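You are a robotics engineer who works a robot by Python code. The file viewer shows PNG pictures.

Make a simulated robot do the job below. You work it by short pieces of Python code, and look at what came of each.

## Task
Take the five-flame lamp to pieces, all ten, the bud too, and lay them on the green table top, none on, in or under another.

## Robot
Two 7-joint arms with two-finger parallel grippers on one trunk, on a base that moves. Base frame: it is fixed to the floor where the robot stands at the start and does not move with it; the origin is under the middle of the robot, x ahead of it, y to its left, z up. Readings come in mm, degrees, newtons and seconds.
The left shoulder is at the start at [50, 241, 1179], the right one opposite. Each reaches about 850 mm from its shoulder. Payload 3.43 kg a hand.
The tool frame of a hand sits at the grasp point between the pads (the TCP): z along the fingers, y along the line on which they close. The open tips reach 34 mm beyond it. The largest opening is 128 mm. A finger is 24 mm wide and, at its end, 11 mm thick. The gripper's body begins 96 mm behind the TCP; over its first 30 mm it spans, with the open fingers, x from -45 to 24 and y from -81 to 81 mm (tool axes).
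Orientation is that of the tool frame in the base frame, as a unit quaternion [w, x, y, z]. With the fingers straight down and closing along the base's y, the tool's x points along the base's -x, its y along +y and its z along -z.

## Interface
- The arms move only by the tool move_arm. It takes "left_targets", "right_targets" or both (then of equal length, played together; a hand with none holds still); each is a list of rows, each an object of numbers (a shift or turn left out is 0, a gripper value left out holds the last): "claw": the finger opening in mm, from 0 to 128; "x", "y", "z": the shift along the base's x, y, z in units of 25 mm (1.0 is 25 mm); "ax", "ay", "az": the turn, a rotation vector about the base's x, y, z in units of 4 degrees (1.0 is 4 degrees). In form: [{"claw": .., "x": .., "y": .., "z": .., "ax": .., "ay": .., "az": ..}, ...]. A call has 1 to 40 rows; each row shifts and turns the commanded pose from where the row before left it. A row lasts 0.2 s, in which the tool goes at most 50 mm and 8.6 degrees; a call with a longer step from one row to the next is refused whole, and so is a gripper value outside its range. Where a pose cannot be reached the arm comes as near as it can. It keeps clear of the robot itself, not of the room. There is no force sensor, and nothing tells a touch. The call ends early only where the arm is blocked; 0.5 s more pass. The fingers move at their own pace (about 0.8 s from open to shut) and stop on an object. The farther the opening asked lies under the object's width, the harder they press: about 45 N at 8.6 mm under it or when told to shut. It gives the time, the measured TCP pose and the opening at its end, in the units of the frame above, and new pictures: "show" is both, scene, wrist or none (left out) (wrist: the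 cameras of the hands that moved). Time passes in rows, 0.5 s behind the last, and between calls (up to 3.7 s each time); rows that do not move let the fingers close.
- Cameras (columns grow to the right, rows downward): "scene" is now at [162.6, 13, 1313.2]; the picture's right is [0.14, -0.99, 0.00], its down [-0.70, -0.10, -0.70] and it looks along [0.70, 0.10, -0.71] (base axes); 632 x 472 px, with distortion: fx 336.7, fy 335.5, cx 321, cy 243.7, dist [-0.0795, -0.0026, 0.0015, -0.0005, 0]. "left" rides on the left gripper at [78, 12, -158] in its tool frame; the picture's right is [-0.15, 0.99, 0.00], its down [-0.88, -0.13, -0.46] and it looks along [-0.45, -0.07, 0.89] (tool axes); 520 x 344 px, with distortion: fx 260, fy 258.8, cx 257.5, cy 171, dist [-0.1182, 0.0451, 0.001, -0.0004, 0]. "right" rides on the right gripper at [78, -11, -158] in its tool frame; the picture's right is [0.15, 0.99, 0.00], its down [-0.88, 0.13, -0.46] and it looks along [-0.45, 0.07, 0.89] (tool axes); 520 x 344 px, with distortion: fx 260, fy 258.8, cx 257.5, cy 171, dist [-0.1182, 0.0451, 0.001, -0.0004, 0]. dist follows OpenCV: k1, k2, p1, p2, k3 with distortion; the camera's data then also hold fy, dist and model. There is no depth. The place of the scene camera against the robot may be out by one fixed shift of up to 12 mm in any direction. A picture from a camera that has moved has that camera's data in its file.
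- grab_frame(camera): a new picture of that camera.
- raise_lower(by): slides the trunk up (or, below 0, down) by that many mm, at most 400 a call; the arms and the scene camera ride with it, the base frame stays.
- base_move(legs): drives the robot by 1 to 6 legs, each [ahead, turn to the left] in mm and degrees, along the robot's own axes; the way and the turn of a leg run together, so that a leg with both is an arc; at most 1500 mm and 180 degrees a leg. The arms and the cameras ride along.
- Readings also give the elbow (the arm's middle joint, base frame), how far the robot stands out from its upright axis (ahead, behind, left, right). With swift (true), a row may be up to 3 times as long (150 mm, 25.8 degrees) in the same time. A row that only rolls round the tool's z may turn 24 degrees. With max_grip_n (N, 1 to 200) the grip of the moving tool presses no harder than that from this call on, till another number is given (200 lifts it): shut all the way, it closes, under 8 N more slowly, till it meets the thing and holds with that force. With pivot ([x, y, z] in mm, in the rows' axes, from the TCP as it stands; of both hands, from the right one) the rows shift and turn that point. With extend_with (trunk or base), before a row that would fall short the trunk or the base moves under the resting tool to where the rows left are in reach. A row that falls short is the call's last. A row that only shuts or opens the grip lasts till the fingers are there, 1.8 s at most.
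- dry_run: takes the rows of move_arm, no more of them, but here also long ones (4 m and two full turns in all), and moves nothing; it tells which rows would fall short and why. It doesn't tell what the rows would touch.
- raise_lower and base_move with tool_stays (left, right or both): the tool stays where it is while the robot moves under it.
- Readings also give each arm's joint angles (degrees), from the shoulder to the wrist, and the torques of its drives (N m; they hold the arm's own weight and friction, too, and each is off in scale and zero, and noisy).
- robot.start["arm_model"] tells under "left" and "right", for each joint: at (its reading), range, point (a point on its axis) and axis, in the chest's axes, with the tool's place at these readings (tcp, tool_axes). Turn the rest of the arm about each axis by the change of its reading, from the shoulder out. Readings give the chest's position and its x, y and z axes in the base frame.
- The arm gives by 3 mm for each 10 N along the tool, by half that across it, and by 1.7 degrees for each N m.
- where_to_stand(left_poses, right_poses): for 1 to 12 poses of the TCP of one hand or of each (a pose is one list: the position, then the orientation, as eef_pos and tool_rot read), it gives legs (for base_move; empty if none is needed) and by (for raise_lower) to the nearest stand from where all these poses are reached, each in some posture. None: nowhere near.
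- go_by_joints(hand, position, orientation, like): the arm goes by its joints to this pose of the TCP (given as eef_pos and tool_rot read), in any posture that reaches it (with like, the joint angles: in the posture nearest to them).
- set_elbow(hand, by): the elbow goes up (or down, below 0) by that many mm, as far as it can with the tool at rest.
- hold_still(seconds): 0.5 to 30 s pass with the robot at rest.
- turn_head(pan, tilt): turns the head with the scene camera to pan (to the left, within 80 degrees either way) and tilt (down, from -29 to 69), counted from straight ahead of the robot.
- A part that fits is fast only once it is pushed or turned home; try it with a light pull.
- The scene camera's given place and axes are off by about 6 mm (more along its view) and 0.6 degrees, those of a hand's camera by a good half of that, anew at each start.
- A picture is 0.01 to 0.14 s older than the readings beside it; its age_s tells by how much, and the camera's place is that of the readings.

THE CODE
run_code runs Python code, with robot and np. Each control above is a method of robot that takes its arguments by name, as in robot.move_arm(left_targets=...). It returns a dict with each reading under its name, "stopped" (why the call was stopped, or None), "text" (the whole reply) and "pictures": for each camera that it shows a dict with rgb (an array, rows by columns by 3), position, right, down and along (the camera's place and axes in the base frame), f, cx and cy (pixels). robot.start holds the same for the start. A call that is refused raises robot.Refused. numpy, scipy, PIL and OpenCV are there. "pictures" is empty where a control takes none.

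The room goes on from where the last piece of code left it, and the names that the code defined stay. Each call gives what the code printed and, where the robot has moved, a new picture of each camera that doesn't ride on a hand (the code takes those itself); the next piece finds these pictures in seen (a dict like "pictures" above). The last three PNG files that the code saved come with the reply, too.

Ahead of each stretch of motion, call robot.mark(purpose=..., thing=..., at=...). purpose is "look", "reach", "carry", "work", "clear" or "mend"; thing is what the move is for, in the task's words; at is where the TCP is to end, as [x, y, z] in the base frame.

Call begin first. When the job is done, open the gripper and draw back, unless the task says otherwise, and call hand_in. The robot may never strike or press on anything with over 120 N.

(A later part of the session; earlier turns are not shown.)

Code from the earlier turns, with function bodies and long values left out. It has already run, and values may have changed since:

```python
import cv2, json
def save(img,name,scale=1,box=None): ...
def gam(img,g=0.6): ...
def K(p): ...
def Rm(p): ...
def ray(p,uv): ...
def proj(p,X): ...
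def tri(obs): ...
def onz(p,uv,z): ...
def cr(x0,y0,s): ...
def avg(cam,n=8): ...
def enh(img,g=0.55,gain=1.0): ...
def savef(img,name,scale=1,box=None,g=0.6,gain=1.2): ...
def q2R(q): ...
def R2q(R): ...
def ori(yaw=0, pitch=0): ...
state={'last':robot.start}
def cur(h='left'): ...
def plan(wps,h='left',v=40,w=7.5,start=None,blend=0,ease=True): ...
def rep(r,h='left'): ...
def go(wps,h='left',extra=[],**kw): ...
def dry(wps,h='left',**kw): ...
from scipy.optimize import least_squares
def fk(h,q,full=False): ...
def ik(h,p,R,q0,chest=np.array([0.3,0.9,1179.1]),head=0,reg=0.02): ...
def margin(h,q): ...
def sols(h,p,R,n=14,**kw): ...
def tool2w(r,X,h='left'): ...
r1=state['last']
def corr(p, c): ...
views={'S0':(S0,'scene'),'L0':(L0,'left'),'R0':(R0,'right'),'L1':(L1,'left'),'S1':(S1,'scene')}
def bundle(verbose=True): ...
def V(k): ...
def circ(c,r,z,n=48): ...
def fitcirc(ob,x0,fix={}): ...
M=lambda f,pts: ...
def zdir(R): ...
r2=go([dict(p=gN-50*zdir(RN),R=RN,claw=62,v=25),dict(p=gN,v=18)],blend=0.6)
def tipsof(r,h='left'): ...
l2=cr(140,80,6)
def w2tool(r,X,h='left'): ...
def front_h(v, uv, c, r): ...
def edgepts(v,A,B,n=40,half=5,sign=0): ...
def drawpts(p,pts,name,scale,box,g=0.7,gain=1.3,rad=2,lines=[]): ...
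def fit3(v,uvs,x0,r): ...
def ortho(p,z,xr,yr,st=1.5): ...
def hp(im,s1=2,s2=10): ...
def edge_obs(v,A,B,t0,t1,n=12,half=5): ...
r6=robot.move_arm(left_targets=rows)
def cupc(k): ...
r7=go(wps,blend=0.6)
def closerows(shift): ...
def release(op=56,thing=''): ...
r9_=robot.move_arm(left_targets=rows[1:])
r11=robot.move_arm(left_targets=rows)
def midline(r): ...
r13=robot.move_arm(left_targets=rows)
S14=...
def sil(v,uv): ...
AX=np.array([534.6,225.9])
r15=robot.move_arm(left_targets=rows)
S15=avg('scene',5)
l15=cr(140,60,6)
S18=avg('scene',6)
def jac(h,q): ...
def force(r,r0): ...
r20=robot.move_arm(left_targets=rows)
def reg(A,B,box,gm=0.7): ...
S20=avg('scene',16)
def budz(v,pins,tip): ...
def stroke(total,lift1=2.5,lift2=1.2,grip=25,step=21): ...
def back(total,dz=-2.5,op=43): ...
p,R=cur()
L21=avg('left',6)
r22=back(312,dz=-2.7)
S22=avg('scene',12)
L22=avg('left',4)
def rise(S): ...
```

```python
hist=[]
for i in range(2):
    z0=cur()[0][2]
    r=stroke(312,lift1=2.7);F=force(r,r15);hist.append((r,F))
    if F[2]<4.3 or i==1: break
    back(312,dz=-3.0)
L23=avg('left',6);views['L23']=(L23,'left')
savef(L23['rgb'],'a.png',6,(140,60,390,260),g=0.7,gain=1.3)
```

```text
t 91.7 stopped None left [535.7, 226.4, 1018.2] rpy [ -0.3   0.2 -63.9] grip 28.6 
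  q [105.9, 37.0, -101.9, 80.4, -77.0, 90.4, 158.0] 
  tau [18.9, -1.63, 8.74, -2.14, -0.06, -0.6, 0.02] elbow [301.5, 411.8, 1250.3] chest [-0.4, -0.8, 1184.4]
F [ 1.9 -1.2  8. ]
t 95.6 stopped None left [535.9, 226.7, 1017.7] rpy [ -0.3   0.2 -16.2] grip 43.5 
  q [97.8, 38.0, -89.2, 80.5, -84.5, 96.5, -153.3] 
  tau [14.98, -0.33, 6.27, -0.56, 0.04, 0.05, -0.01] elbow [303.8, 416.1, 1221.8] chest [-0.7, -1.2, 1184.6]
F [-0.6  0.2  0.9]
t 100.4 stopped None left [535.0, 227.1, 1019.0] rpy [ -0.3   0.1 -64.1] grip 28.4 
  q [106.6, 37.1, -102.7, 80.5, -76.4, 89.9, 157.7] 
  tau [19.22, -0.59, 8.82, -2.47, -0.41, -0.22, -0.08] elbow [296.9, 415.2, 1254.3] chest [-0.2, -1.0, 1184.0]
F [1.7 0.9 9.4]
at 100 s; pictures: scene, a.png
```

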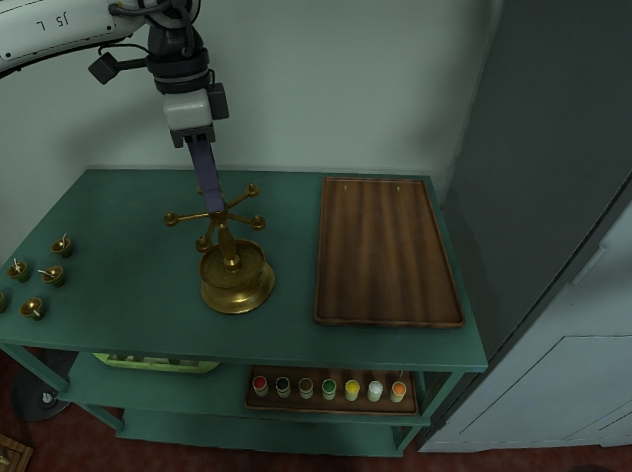

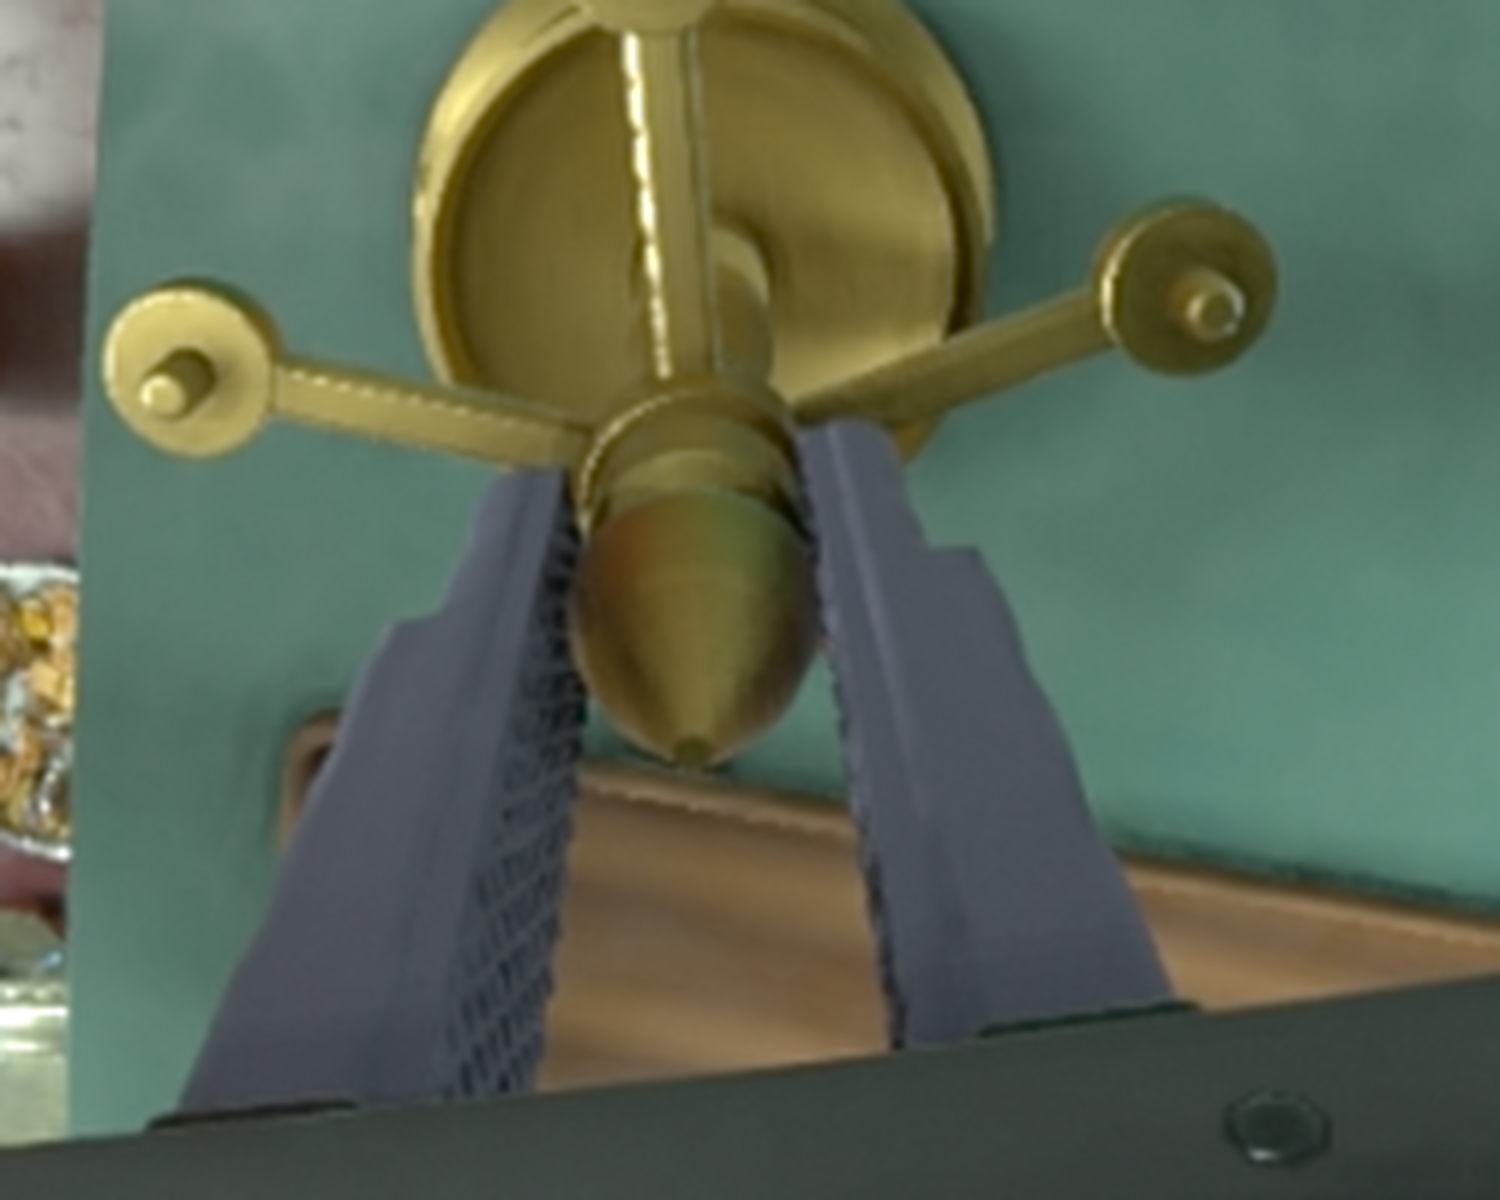

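```python
with np.printoptions(precision=2):
    for k,box in dict(tip=(248,178,262,192),belly=(238,134,272,160),hub=(238,122,270,131),bossN=(155,104,188,139),bossFL=(320,91,355,126)).items(): print(k,reg(L21,L23,box))
r24=back(312,dz=-3.0)
S24=avg('scene',12);L24=avg('left',4);views['L24']=(L24,'left')
print('rise since S20',rise(S24))
savef(np.hstack([S22['rgb'][160:235,185:245],S24['rgb'][160:235,185:245]]),'b.png',13,None,g=0.7,gain=2)
savef(L24['rgb'],'a.png',6,(140,60,390,260),g=0.7,gain=1.3)
```

```text
tip (array([ 0.12, -0.25]), 0.84)
belly (array([0.12, 0.12]), 0.98)
hub (array([ 0.25, -0.75]), 0.96)
bossN (array([ 0.75, -0.5 ]), 0.99)
bossFL (array([-0.25, -0.75]), 0.98)
t 104.5 stopped None left [536.1, 227.1, 1019.0] rpy [  0.    0.  -16.3] grip 43.2 
  q [97.8, 38.0, -88.9, 80.9, -84.8, 96.7, -153.1] 
  tau [14.46, 0.3, 6.42, -0.55, 0.04, -0.03, -0.1] elbow [303.0, 416.5, 1217.9] chest [0.8, -0.3, 1183.3]
F [-0.4  0.   0.5]
{'cone': (array([-0.5 , -1.62]), 0.97), 'budhl': (array([-0.12, -0.5 ]), 0.79), 'collar': (array([0.  , 0.25]), 0.97), 'bossL': (array([-0.12,  0.12]), 0.93), 'sleeve': (array([0.  , 0.12]), 0.99)}
rise since S20 2.4038461538461537
at 104 s; pictures: scene, b.png, a.png
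```

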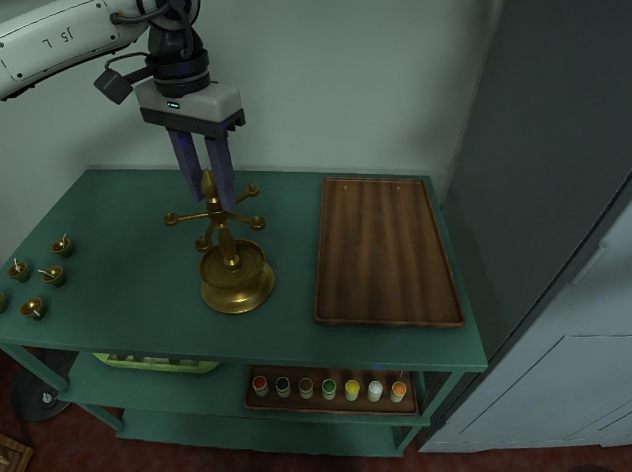

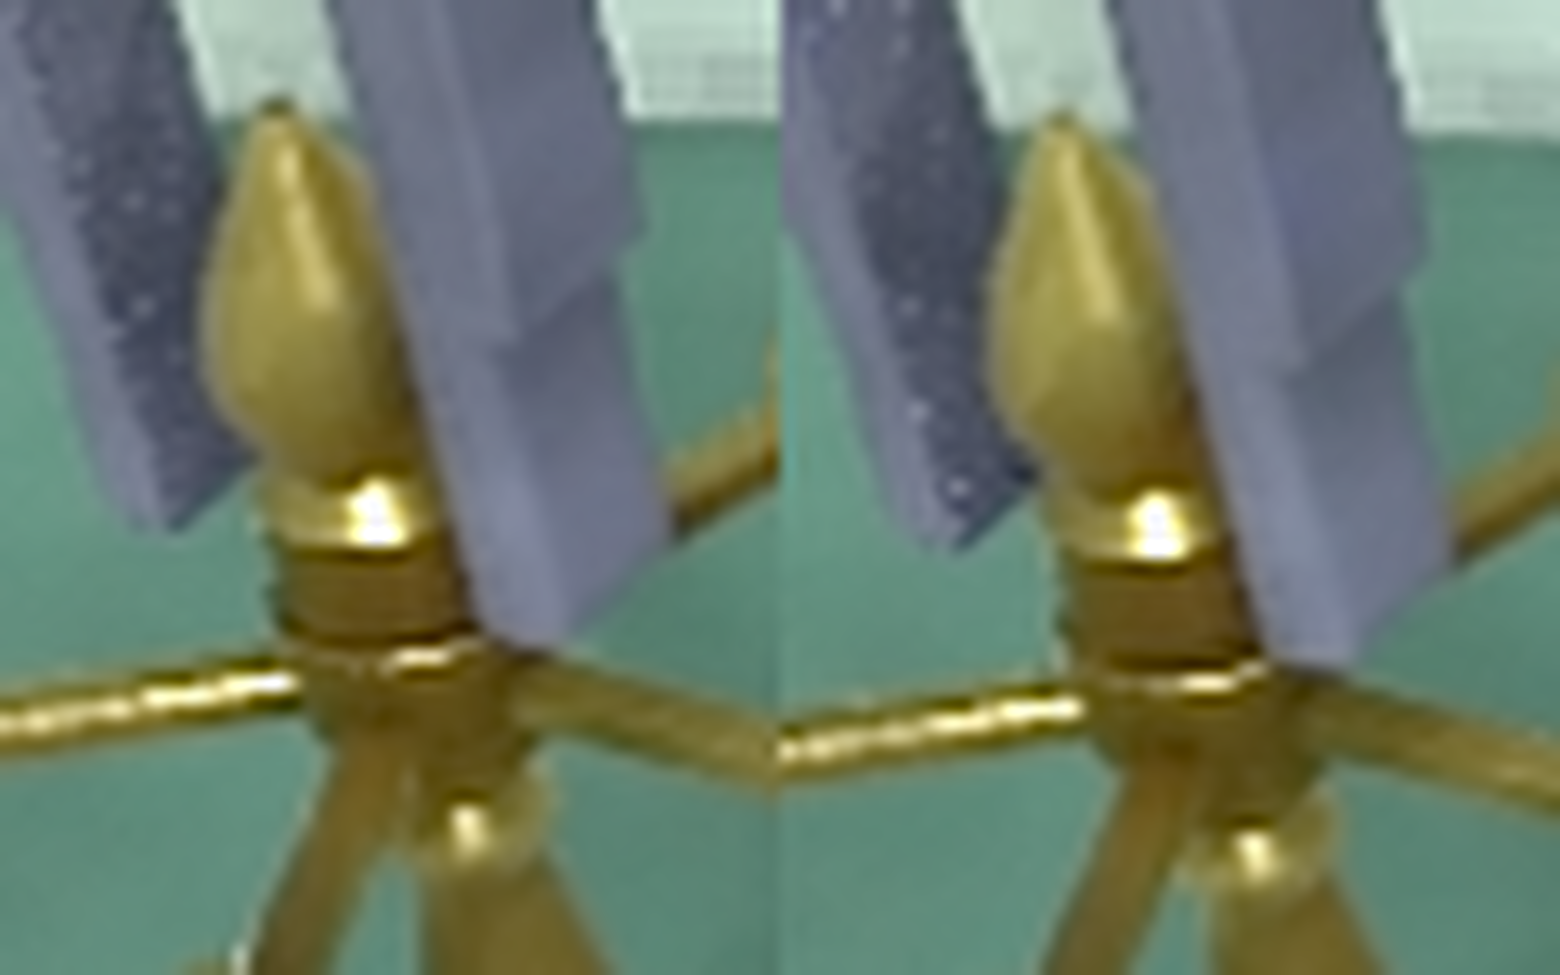

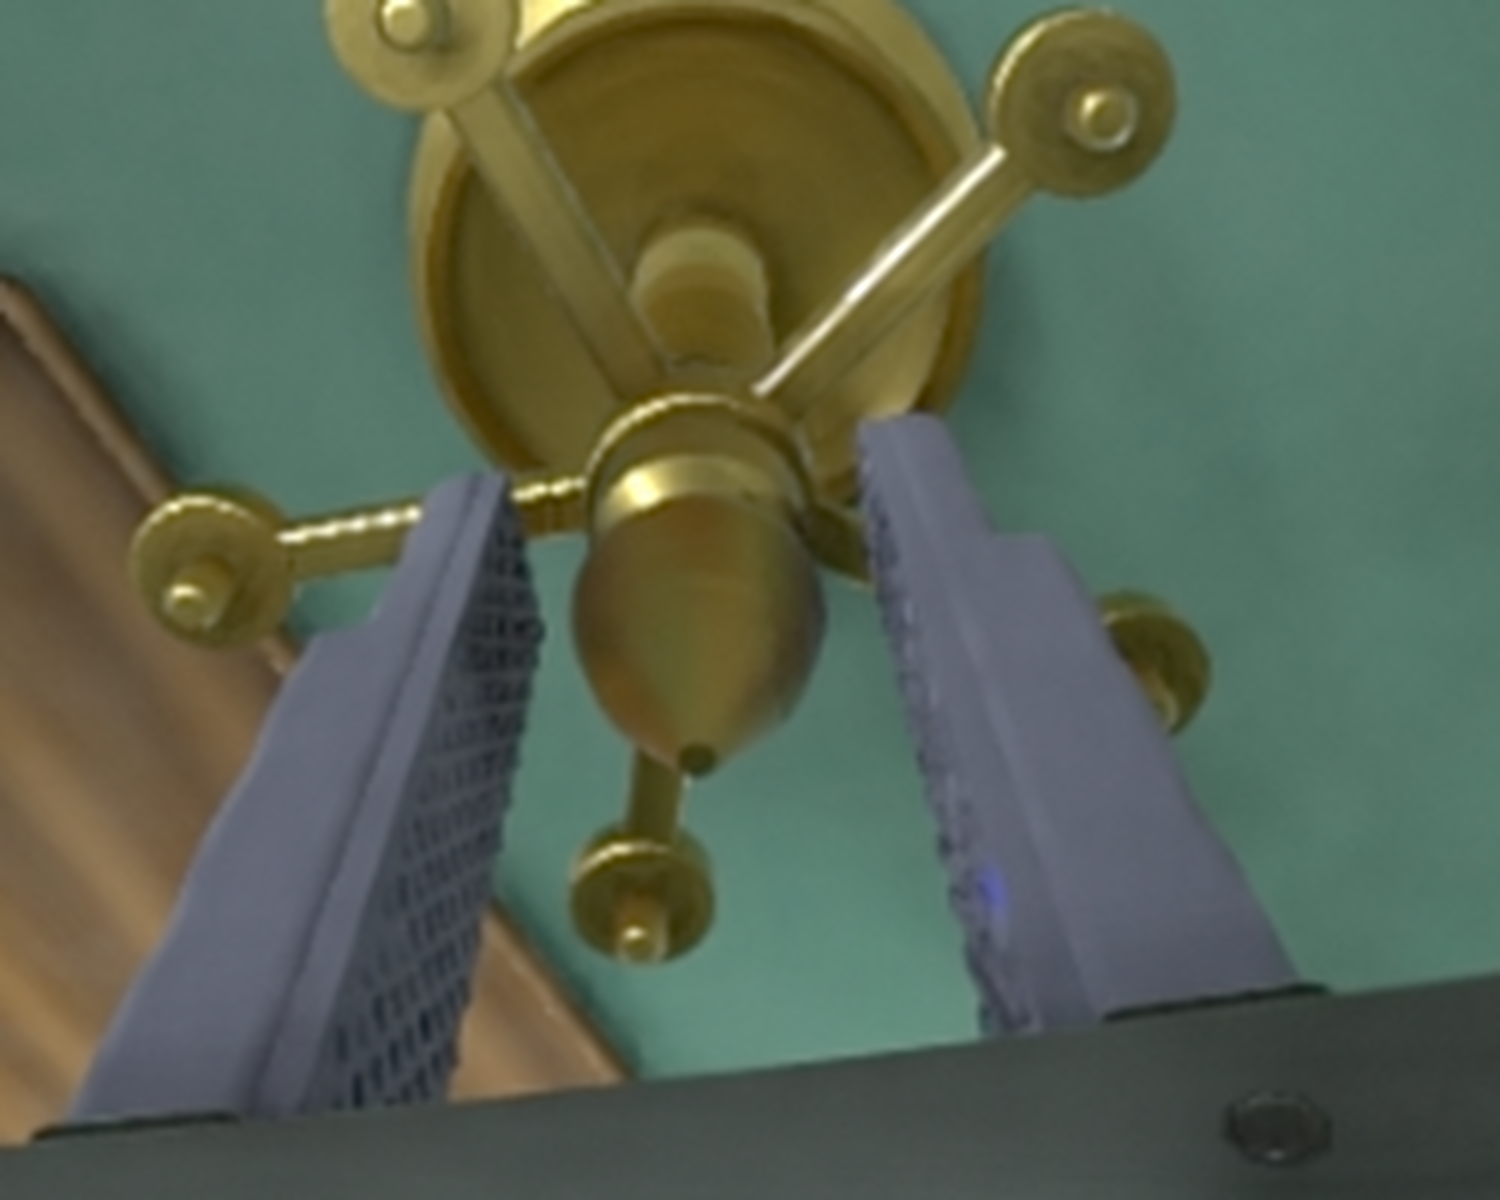

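```python
for i in range(3):
    r=stroke(312,lift1=2.5);F=force(r,r15);hist.append((r,F))
    if F[2]<4.6 or i==2: break
    back(312,dz=-2.7)
print('strokes',i+1)
L25=avg('left',6);views['L25']=(L25,'left');S25=avg('scene',5)
savef(L25['rgb'],'a.png',6,(140,60,390,260),g=0.7,gain=1.3)
savef(np.hstack([S18['rgb'][160:320,155:285],S25['rgb'][160:320,155:285]]),'b.png',6,None,g=0.7,gain=2)
```

```text
t 109.4 stopped None left [534.3, 226.4, 1022.9] rpy [ -0.1   0.2 -64. ] grip 28.6 
  q [107.9, 36.8, -104.0, 80.2, -75.4, 89.7, 157.7] 
  tau [15.37, -0.89, 6.7, -1.38, -0.09, -0.07, -0.07] elbow [299.6, 410.7, 1256.5] chest [0.1, -0.2, 1180.9]
F [0.2 0.3 2.1]
strokes 1
at 109 s; pictures: scene, a.png, b.png
```

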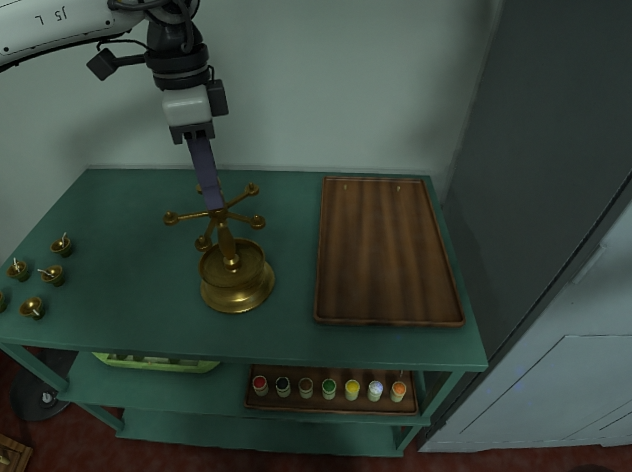

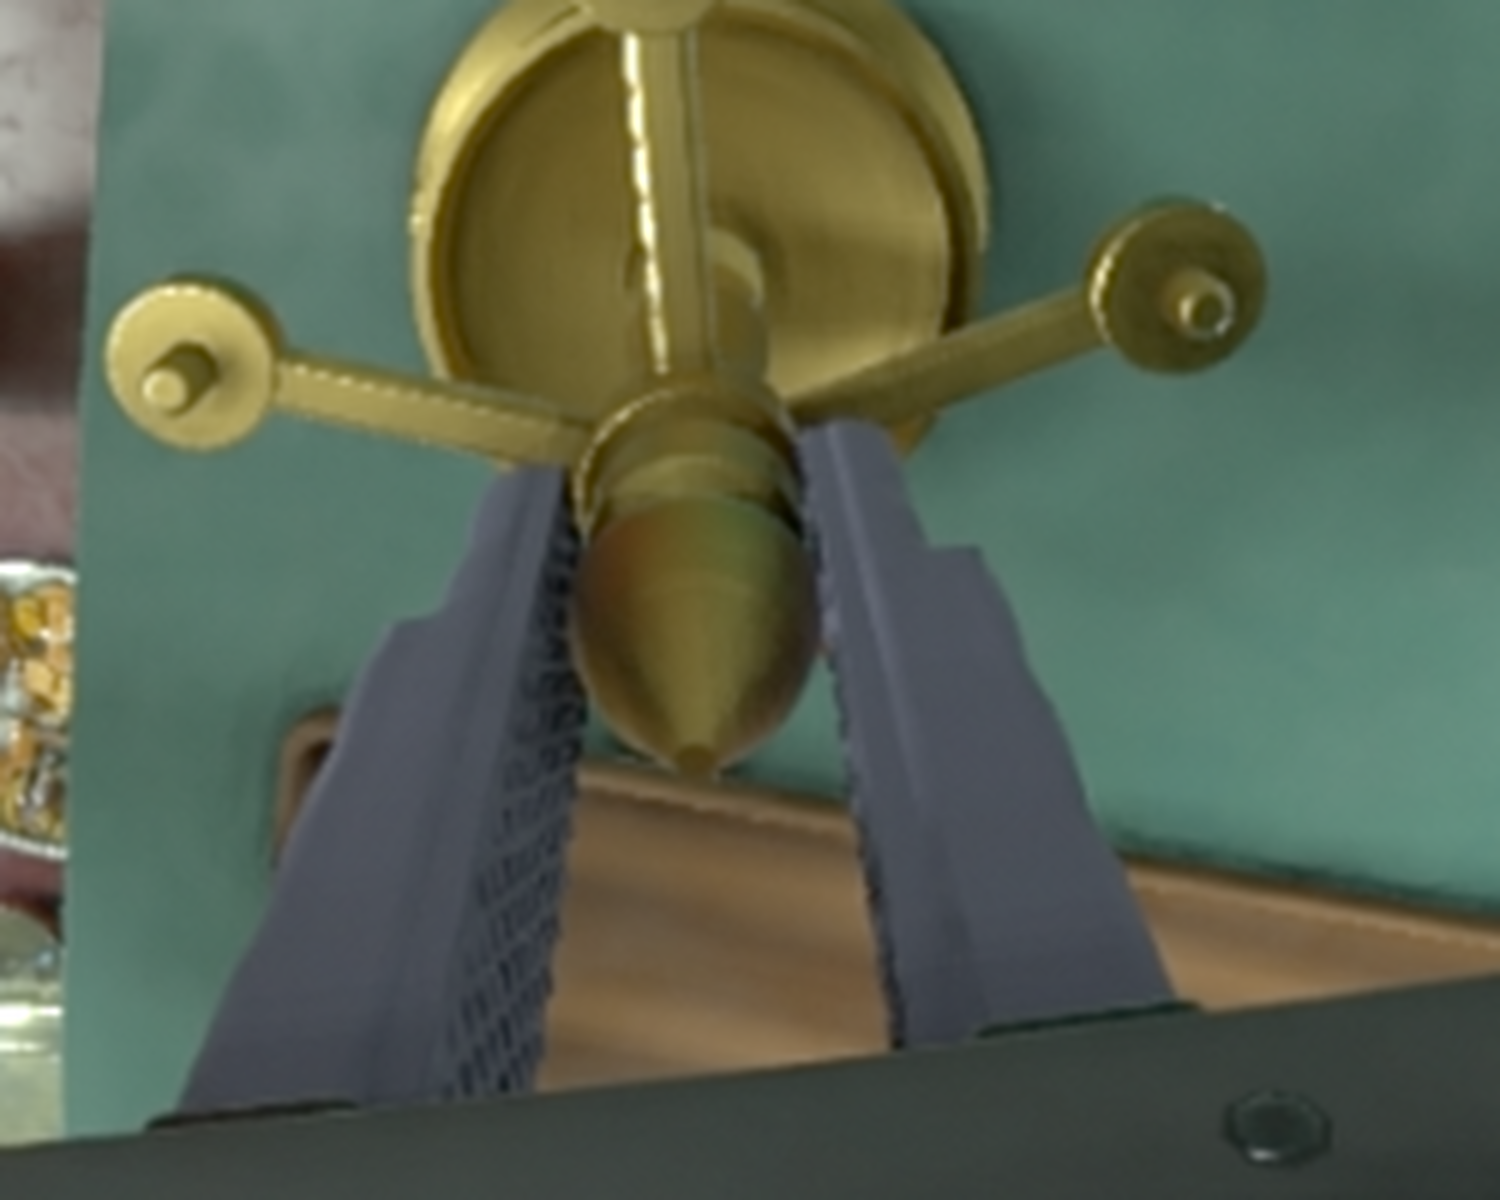

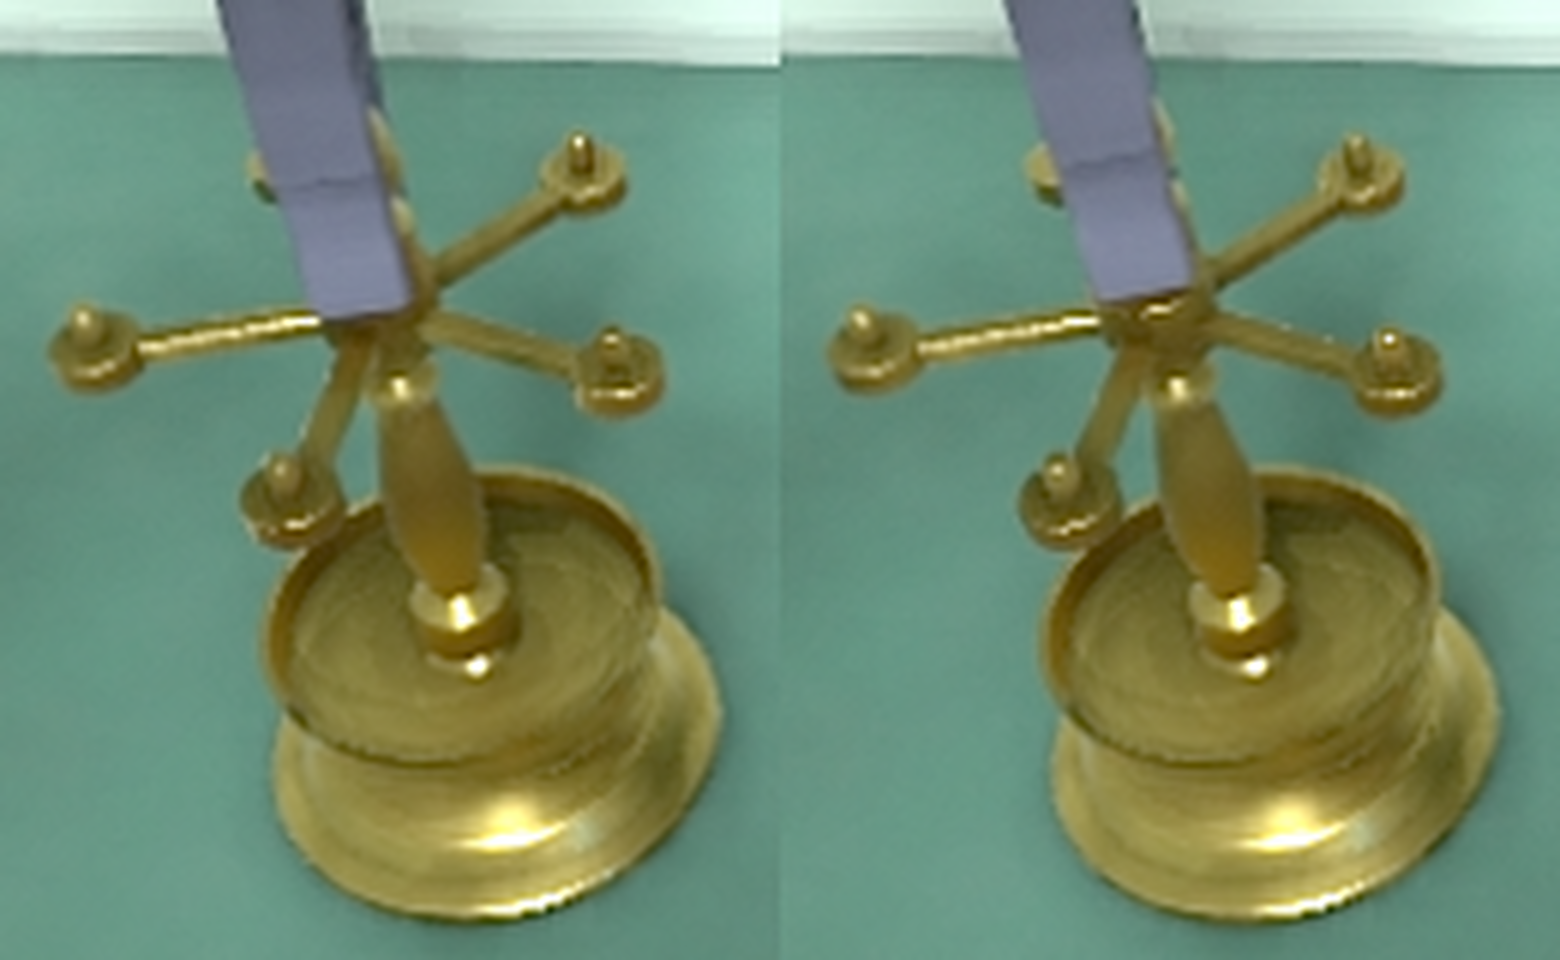

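```python
p,R=cur();dest=np.array([412,505,816.2])
wps=[dict(p=p+[0,0,8],v=4),dict(p=p+[0,0,32],v=13),dict(p=[500,320,p[2]+32],R=ori(270,0),v=36,w=8.2),dict(p=[425,470,950],R=ori(232,0),v=44,w=8.2),dict(p=dest+[0,0,50],R=ori(210,0),v=38,w=8.2),dict(p=dest+[0,0,8],v=21),dict(p=dest,v=5)]
rows=plan(wps,blend=0.5)
t=robot.dry_run(left_targets=rows)['text'];print(t);assert 'every row' in t
robot.mark(purpose='carry',thing='bud of the lamp',at=dest.tolist())
r26=robot.move_arm(left_targets=rows,max_grip_n=15);state['last']=r26;rep(r26)
L26=avg('left',4);S26=avg('scene',10);views['L26']=(L26,'left');views['S26']=(S26,'scene')
savef(L26['rgb'],'a.png',3,None,g=0.7,gain=1.3)
savef(S26['rgb'],'b.png',10,(150,175,290,290),g=0.7,gain=2)
savef(S26['rgb'],'c.png',10,(20,255,130,345),g=0.7,gain=2)
```

```text
every row is in reach
t 113.3 stopped None left [413.2, 505.7, 818.4] rpy [  -0.1   -0.1 -150. ] grip 28.7 
  q [86.6, 76.6, -109.9, 87.5, -89.7, 66.9, 41.0] 
  tau [8.43, 1.04, 5.88, -0.01, -0.21, -0.42, -0.01] elbow [136.1, 538.0, 1170.4] chest [-1.1, -1.2, 1185.4]
at 113 s; pictures: scene, a.png, b.png, c.png
```

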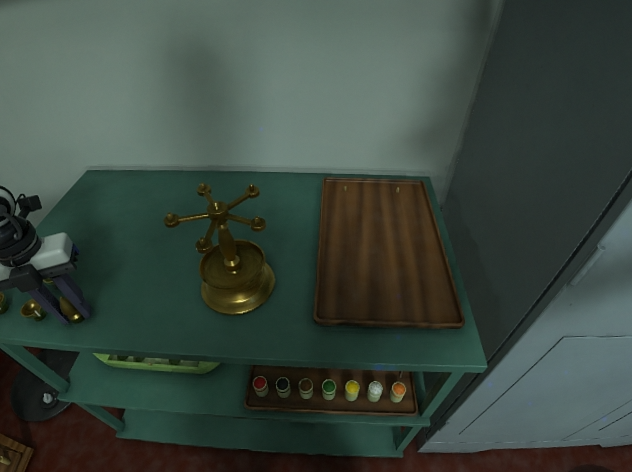

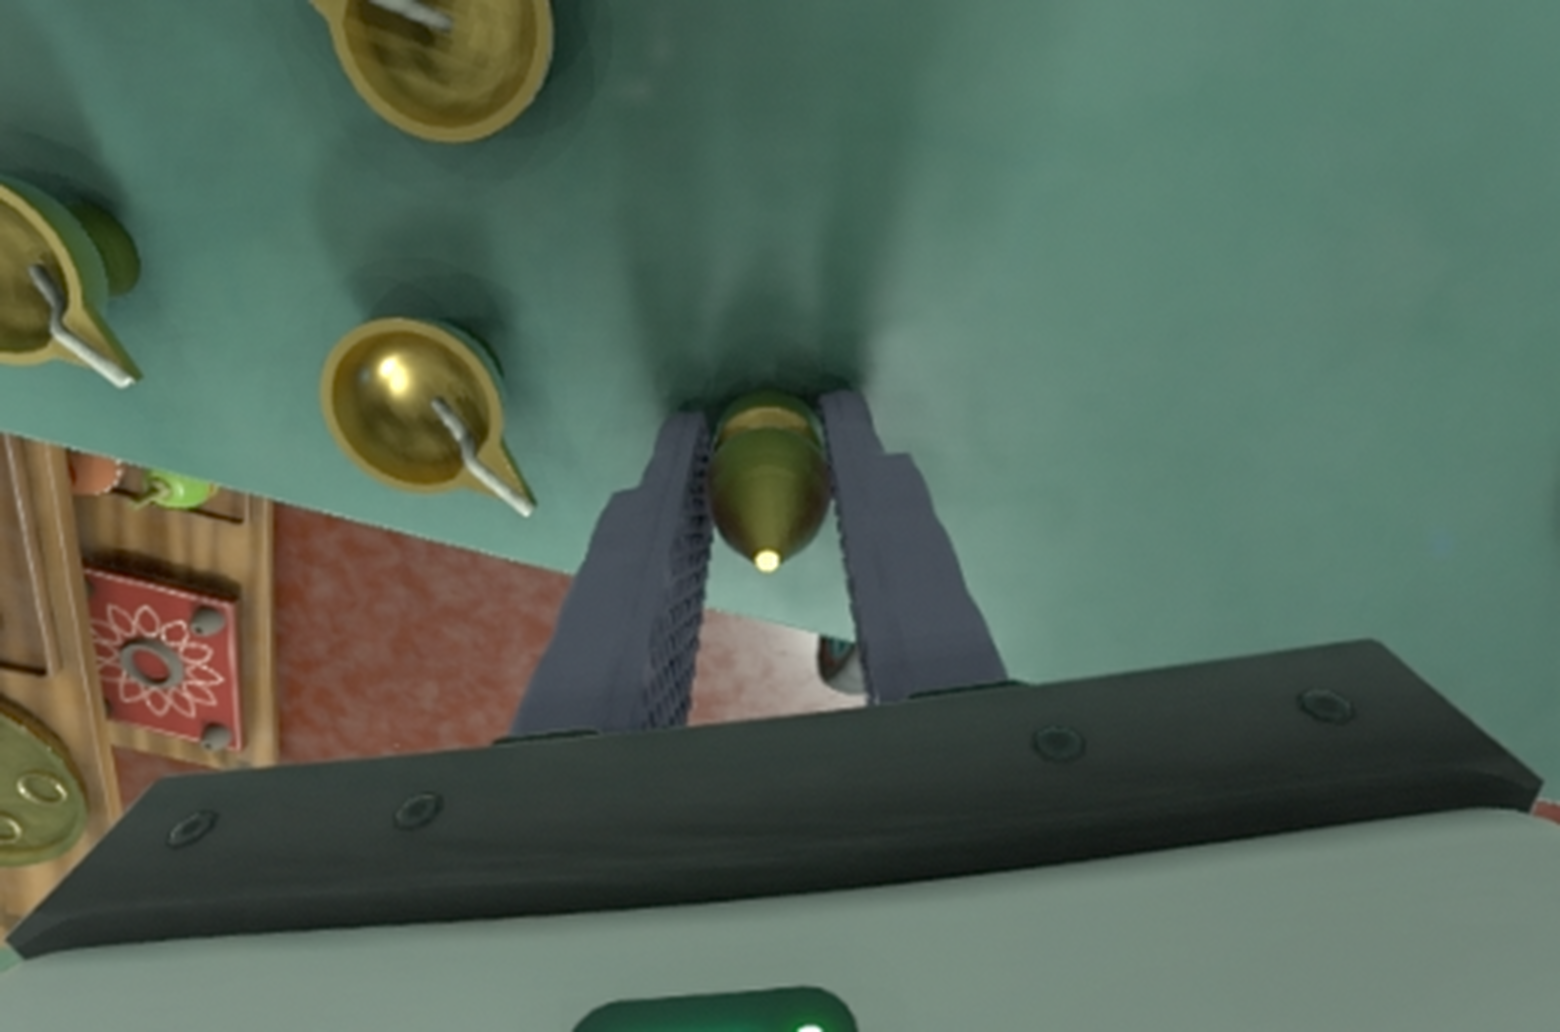

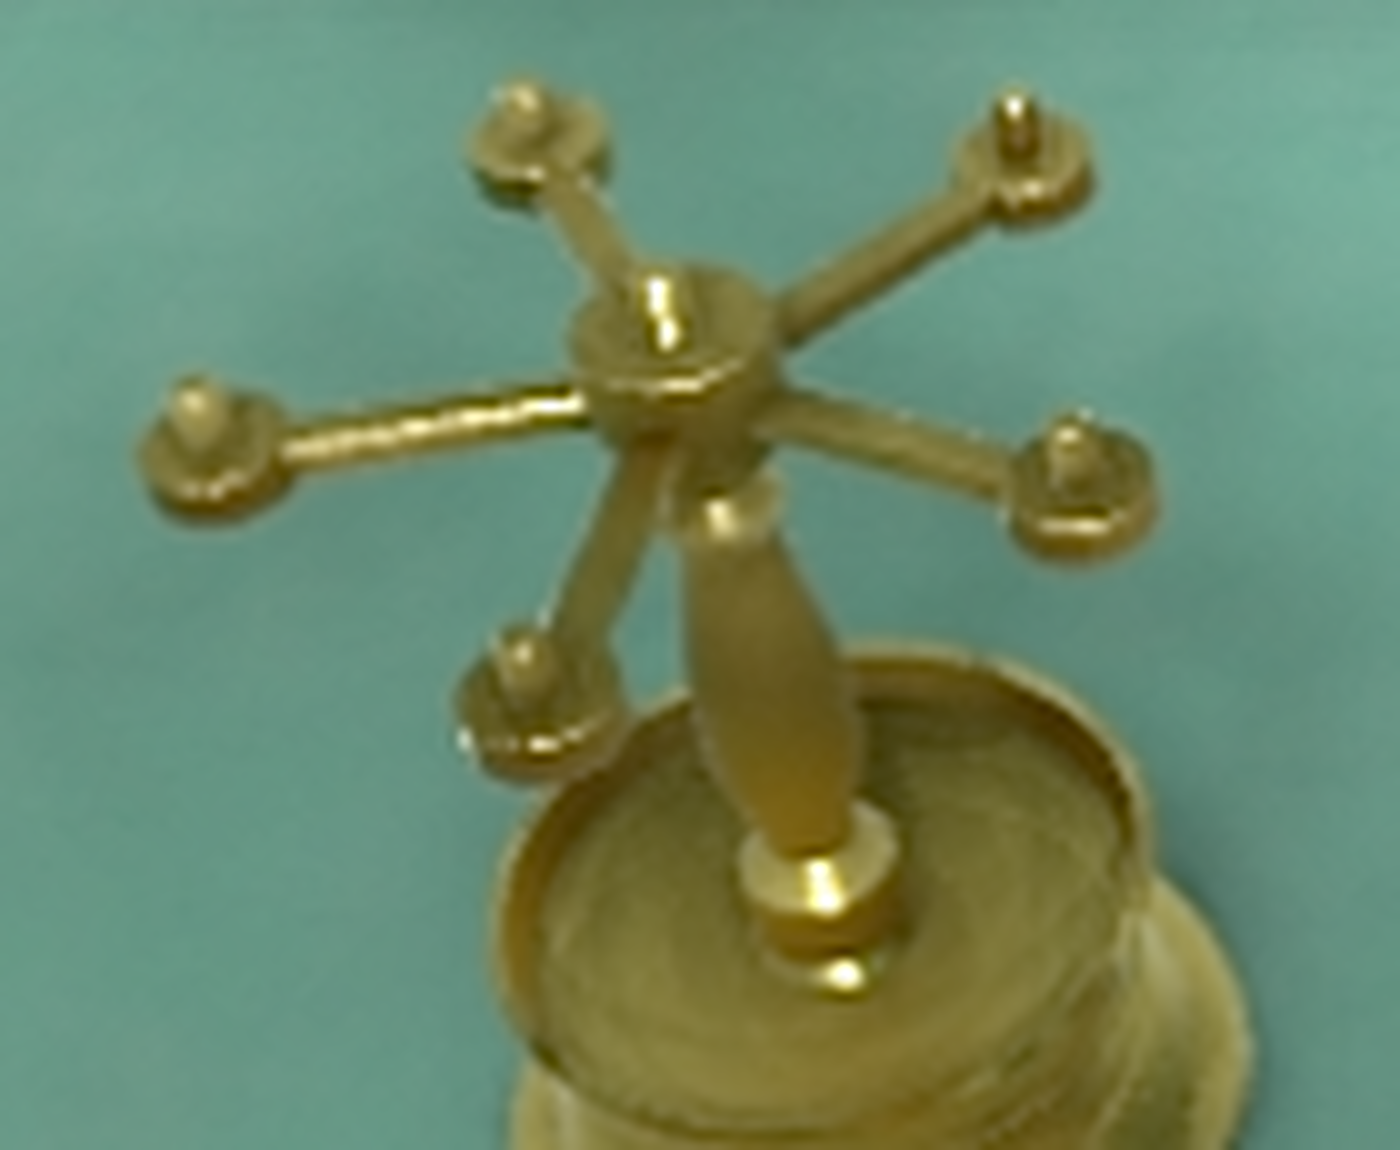

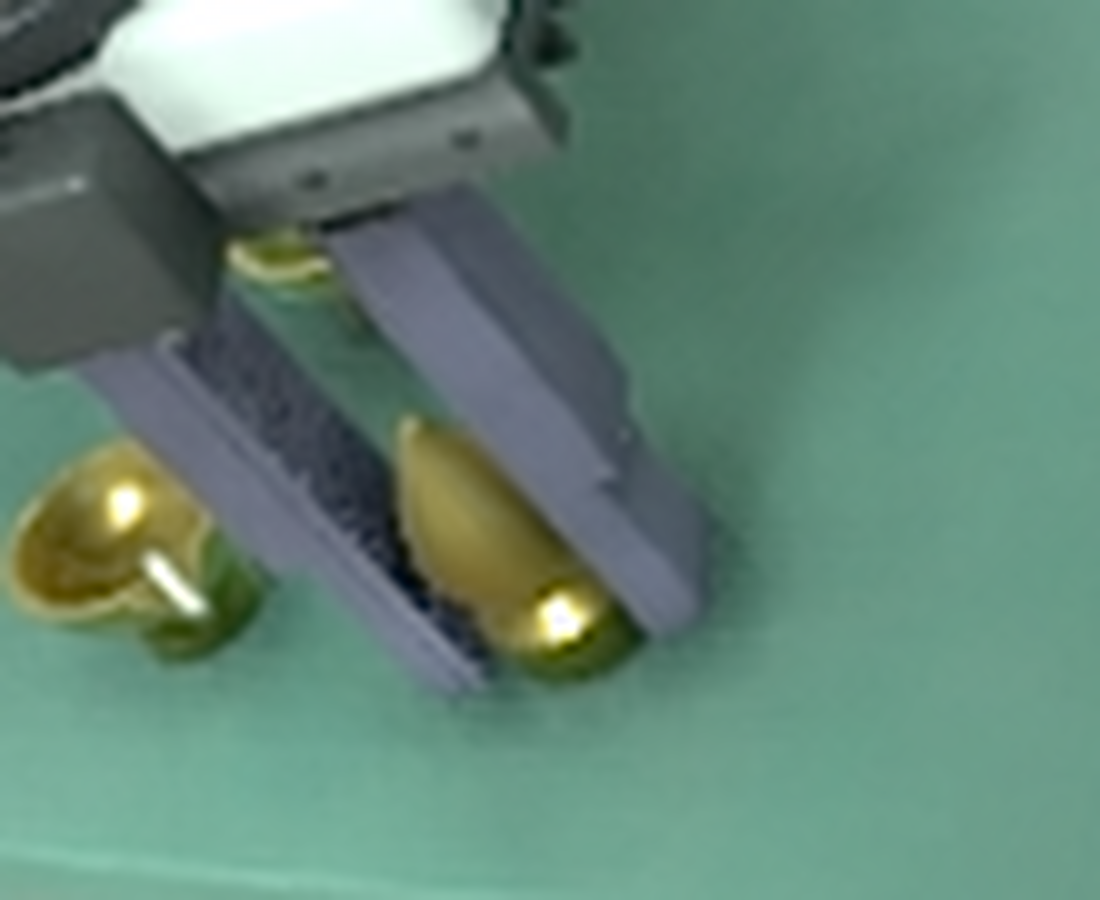

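```python
def greg(q):
    # gravity torque regressors: unit weights at elbow, wrist, TCP and two offsets on the hand
    def H(q):
        P,Rt,pts=fk('left',q,True);return np.array([pts[3][2],pts[5][2],P[2],100*Rt[2,0],100*Rt[2,1],(pts[2][2]),pts[4][2]])/1000
    q=np.array(q,float);h=H(q);return np.array([(H(q+0.01*np.eye(7)[i])-h)/np.radians(0.01) for i in range(7)])
free=[robot.start,r1,r2,r6,r7,r9_,r11,r13,r15,r20,r22,r24]
G=[greg(r['left_joint angles']) for r in free];T=[np.array(r['left_joint torques']) for r in free]
sig=np.array([.4,.4,.2,.25,.05,.06,.04])
def gm(x,g): return (g@x[:7])*(1+x[7:14])+x[14:21]
s=least_squares(lambda x:np.concatenate([(gm(x,g)-t)/sig for g,t in zip(G,T)]+[x[7:14]/.05,x[14:21]/(sig*1.5),x[:7]/30]),np.zeros(21));GX=s.x
print(GX[:7],np.std(s.fun[:84]))
def F(r):
    J=jac('left',r['left_joint angles']);d=np.array(r['left_joint torques'])-gm(GX,greg(r['left_joint angles']))
    return np.linalg.lstsq(J[:,:3]/sig[:,None],d/sig,rcond=None)[0]
for n in 'r3 r4 r5 r6 r8 r10 r12 r14 r16 r19 r26'.split(): print(n,F(globals()[n]),globals()[n]['left_eef_pos'])
print(F(hist[-1][0]))
s26=cr(150,175,10)
print('stud top',sil('S26',s26(655,272)),'hub top front',front_h('S26',s26(668,388),AX,16),'hub bot',front_h('S26',s26(715,478),AX,14))
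# arm top edge near the hub: highlight line of the left arm
def armz(v,uv,ang):
    o,d=ray(V(v),uv);n=np.array([-np.sin(np.radians(ang)),np.cos(np.radians(ang)),0]);t=((np.r_[AX,0]-o)@n)/(d@n);X=o+t*d;return np.linalg.norm(X[:2]-AX).round(1),X[2].round(1)
print('left arm top/bottom',[armz('S26',s26(*u),112) for u in [(570,383),(580,425),(300,432),(305,472)]])
print('L2 right arm',[armz('L2',l2(*u),256) for u in [(670,660),(670,708),(450,638),(450,692)]])
print('L2 left arm',[armz('L2',l2(*u),112) for u in [(850,632),(865,678),(980,578),(995,622)]])
```

```text
[ 6.3  8.   5.   0.3 -0.1  7.9 19.5] 0.8613328952687649
r3 [-0.3  0.1  0.5] [459.9, 221.8, 1020.2]
r4 [-0.2 -0.3  0.9] [409.5, 669.8, 842.0]
r5 [ 0.6 -0.5 -4.5] [409.1, 668.7, 842.5]
r6 [ 0.2 -0.4 -1.1] [410.8, 654.7, 914.9]
r8 [0.1 0.  1. ] [477.5, 599.0, 817.3]
r10 [-0.6  0.2  2.3] [400.9, 585.9, 814.1]
r12 [-0.4 -0.1  1.6] [475.1, 686.8, 817.7]
r14 [0.3 0.1 0.6] [553.2, 633.0, 817.6]
r16 [0.3 0.1 8.4] [534.3, 226.8, 1020.7]
r19 [ 0.2 -2.1  9. ] [535.3, 227.3, 1016.9]
r26 [ 1.7  0.3 -2.4] [413.2, 505.7, 818.4]
[ 0.4 -0.1  1.6]
stud top (0.3, 988.8) hub top front [519.6 220.3 978.5] hub bot [522.7 218.5 957.3]
left arm top/bottom [(np.float64(17.2), np.float64(970.0)), (np.float64(17.7), np.float64(961.3)), (np.float64(59.4), np.float64(969.1)), (np.float64(61.0), np.float64(961.0))]
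L2 right arm [(np.float64(15.9), np.float64(959.5)), (np.float64(16.1), np.float64(971.1)), (np.float64(52.8), np.float64(958.4)), (np.float64(51.6), np.float64(971.4))]
L2 left arm [(np.float64(16.2), np.float64(959.6)), (np.float64(17.4), np.float64(971.5)), (np.float64(39.6), np.float64(959.5)), (np.float64(40.1), np.float64(970.8))]
at 113 s; pictures: none, as the robot has not moved
```

```python
AX=np.array([534.4,226.1])
p,R=cur();gH=np.r_[AX,1003.5]
wps=[dict(p=p+[0,0,20],v=14),dict(p=p+[0,0,82],v=32),dict(p=[470,370,1040],R=ori(168,0),v=44,w=8.3),dict(p=gH+[-6,14,48],R=ori(132,0),v=40,w=8.3),dict(p=gH+[0,0,26],R=ori(130,0),v=20),dict(p=gH+[0,0,6],v=14),dict(p=gH,v=6)]
rows=plan(wps,blend=0.5)
t=robot.dry_run(left_targets=rows)['text'];print(t);assert 'every row' in t
robot.mark(purpose='clear',thing='bud of the lamp',at=(p+[0,0,82]).tolist())
r=robot.move_arm(left_targets=[dict(claw=48,z=0.4/25)],max_grip_n=30)
robot.mark(purpose='reach',thing='five-arm ring of the lamp',at=gH.tolist())
r27=robot.move_arm(left_targets=rows);state['last']=r27;rep(r27);print(F(r27))
L27=avg('left',5);views['L27']=(L27,'left');S27=avg('scene',6);views['S27']=(S27,'scene')
c=tool2w(r27,[0,0,28])
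drawpts(V('L27'),list(tipsof(r27)),'a.png',6,(140,60,390,260),lines=[circ(c,16,z) for z in (977.8,)])
savef(S27['rgb'],'b.png',10,(150,175,290,290),g=0.7,gain=2)
```

```text
every row is in reach
t 117.8 stopped None left [534.8, 225.4, 1003.3] rpy [  0.2  -0.2 129.9] grip 47.6 
  q [102.4, 37.7, -98.9, 81.3, -79.9, 90.3, -7.2] 
  tau [14.2, -0.11, 6.23, -0.53, -0.06, -0.1, -0.06] elbow [301.8, 414.7, 1233.4] chest [1.4, 0.4, 1180.8]
[ 0.2 -0.1 -0.7]
at 118 s; pictures: scene, a.png, b.png
```

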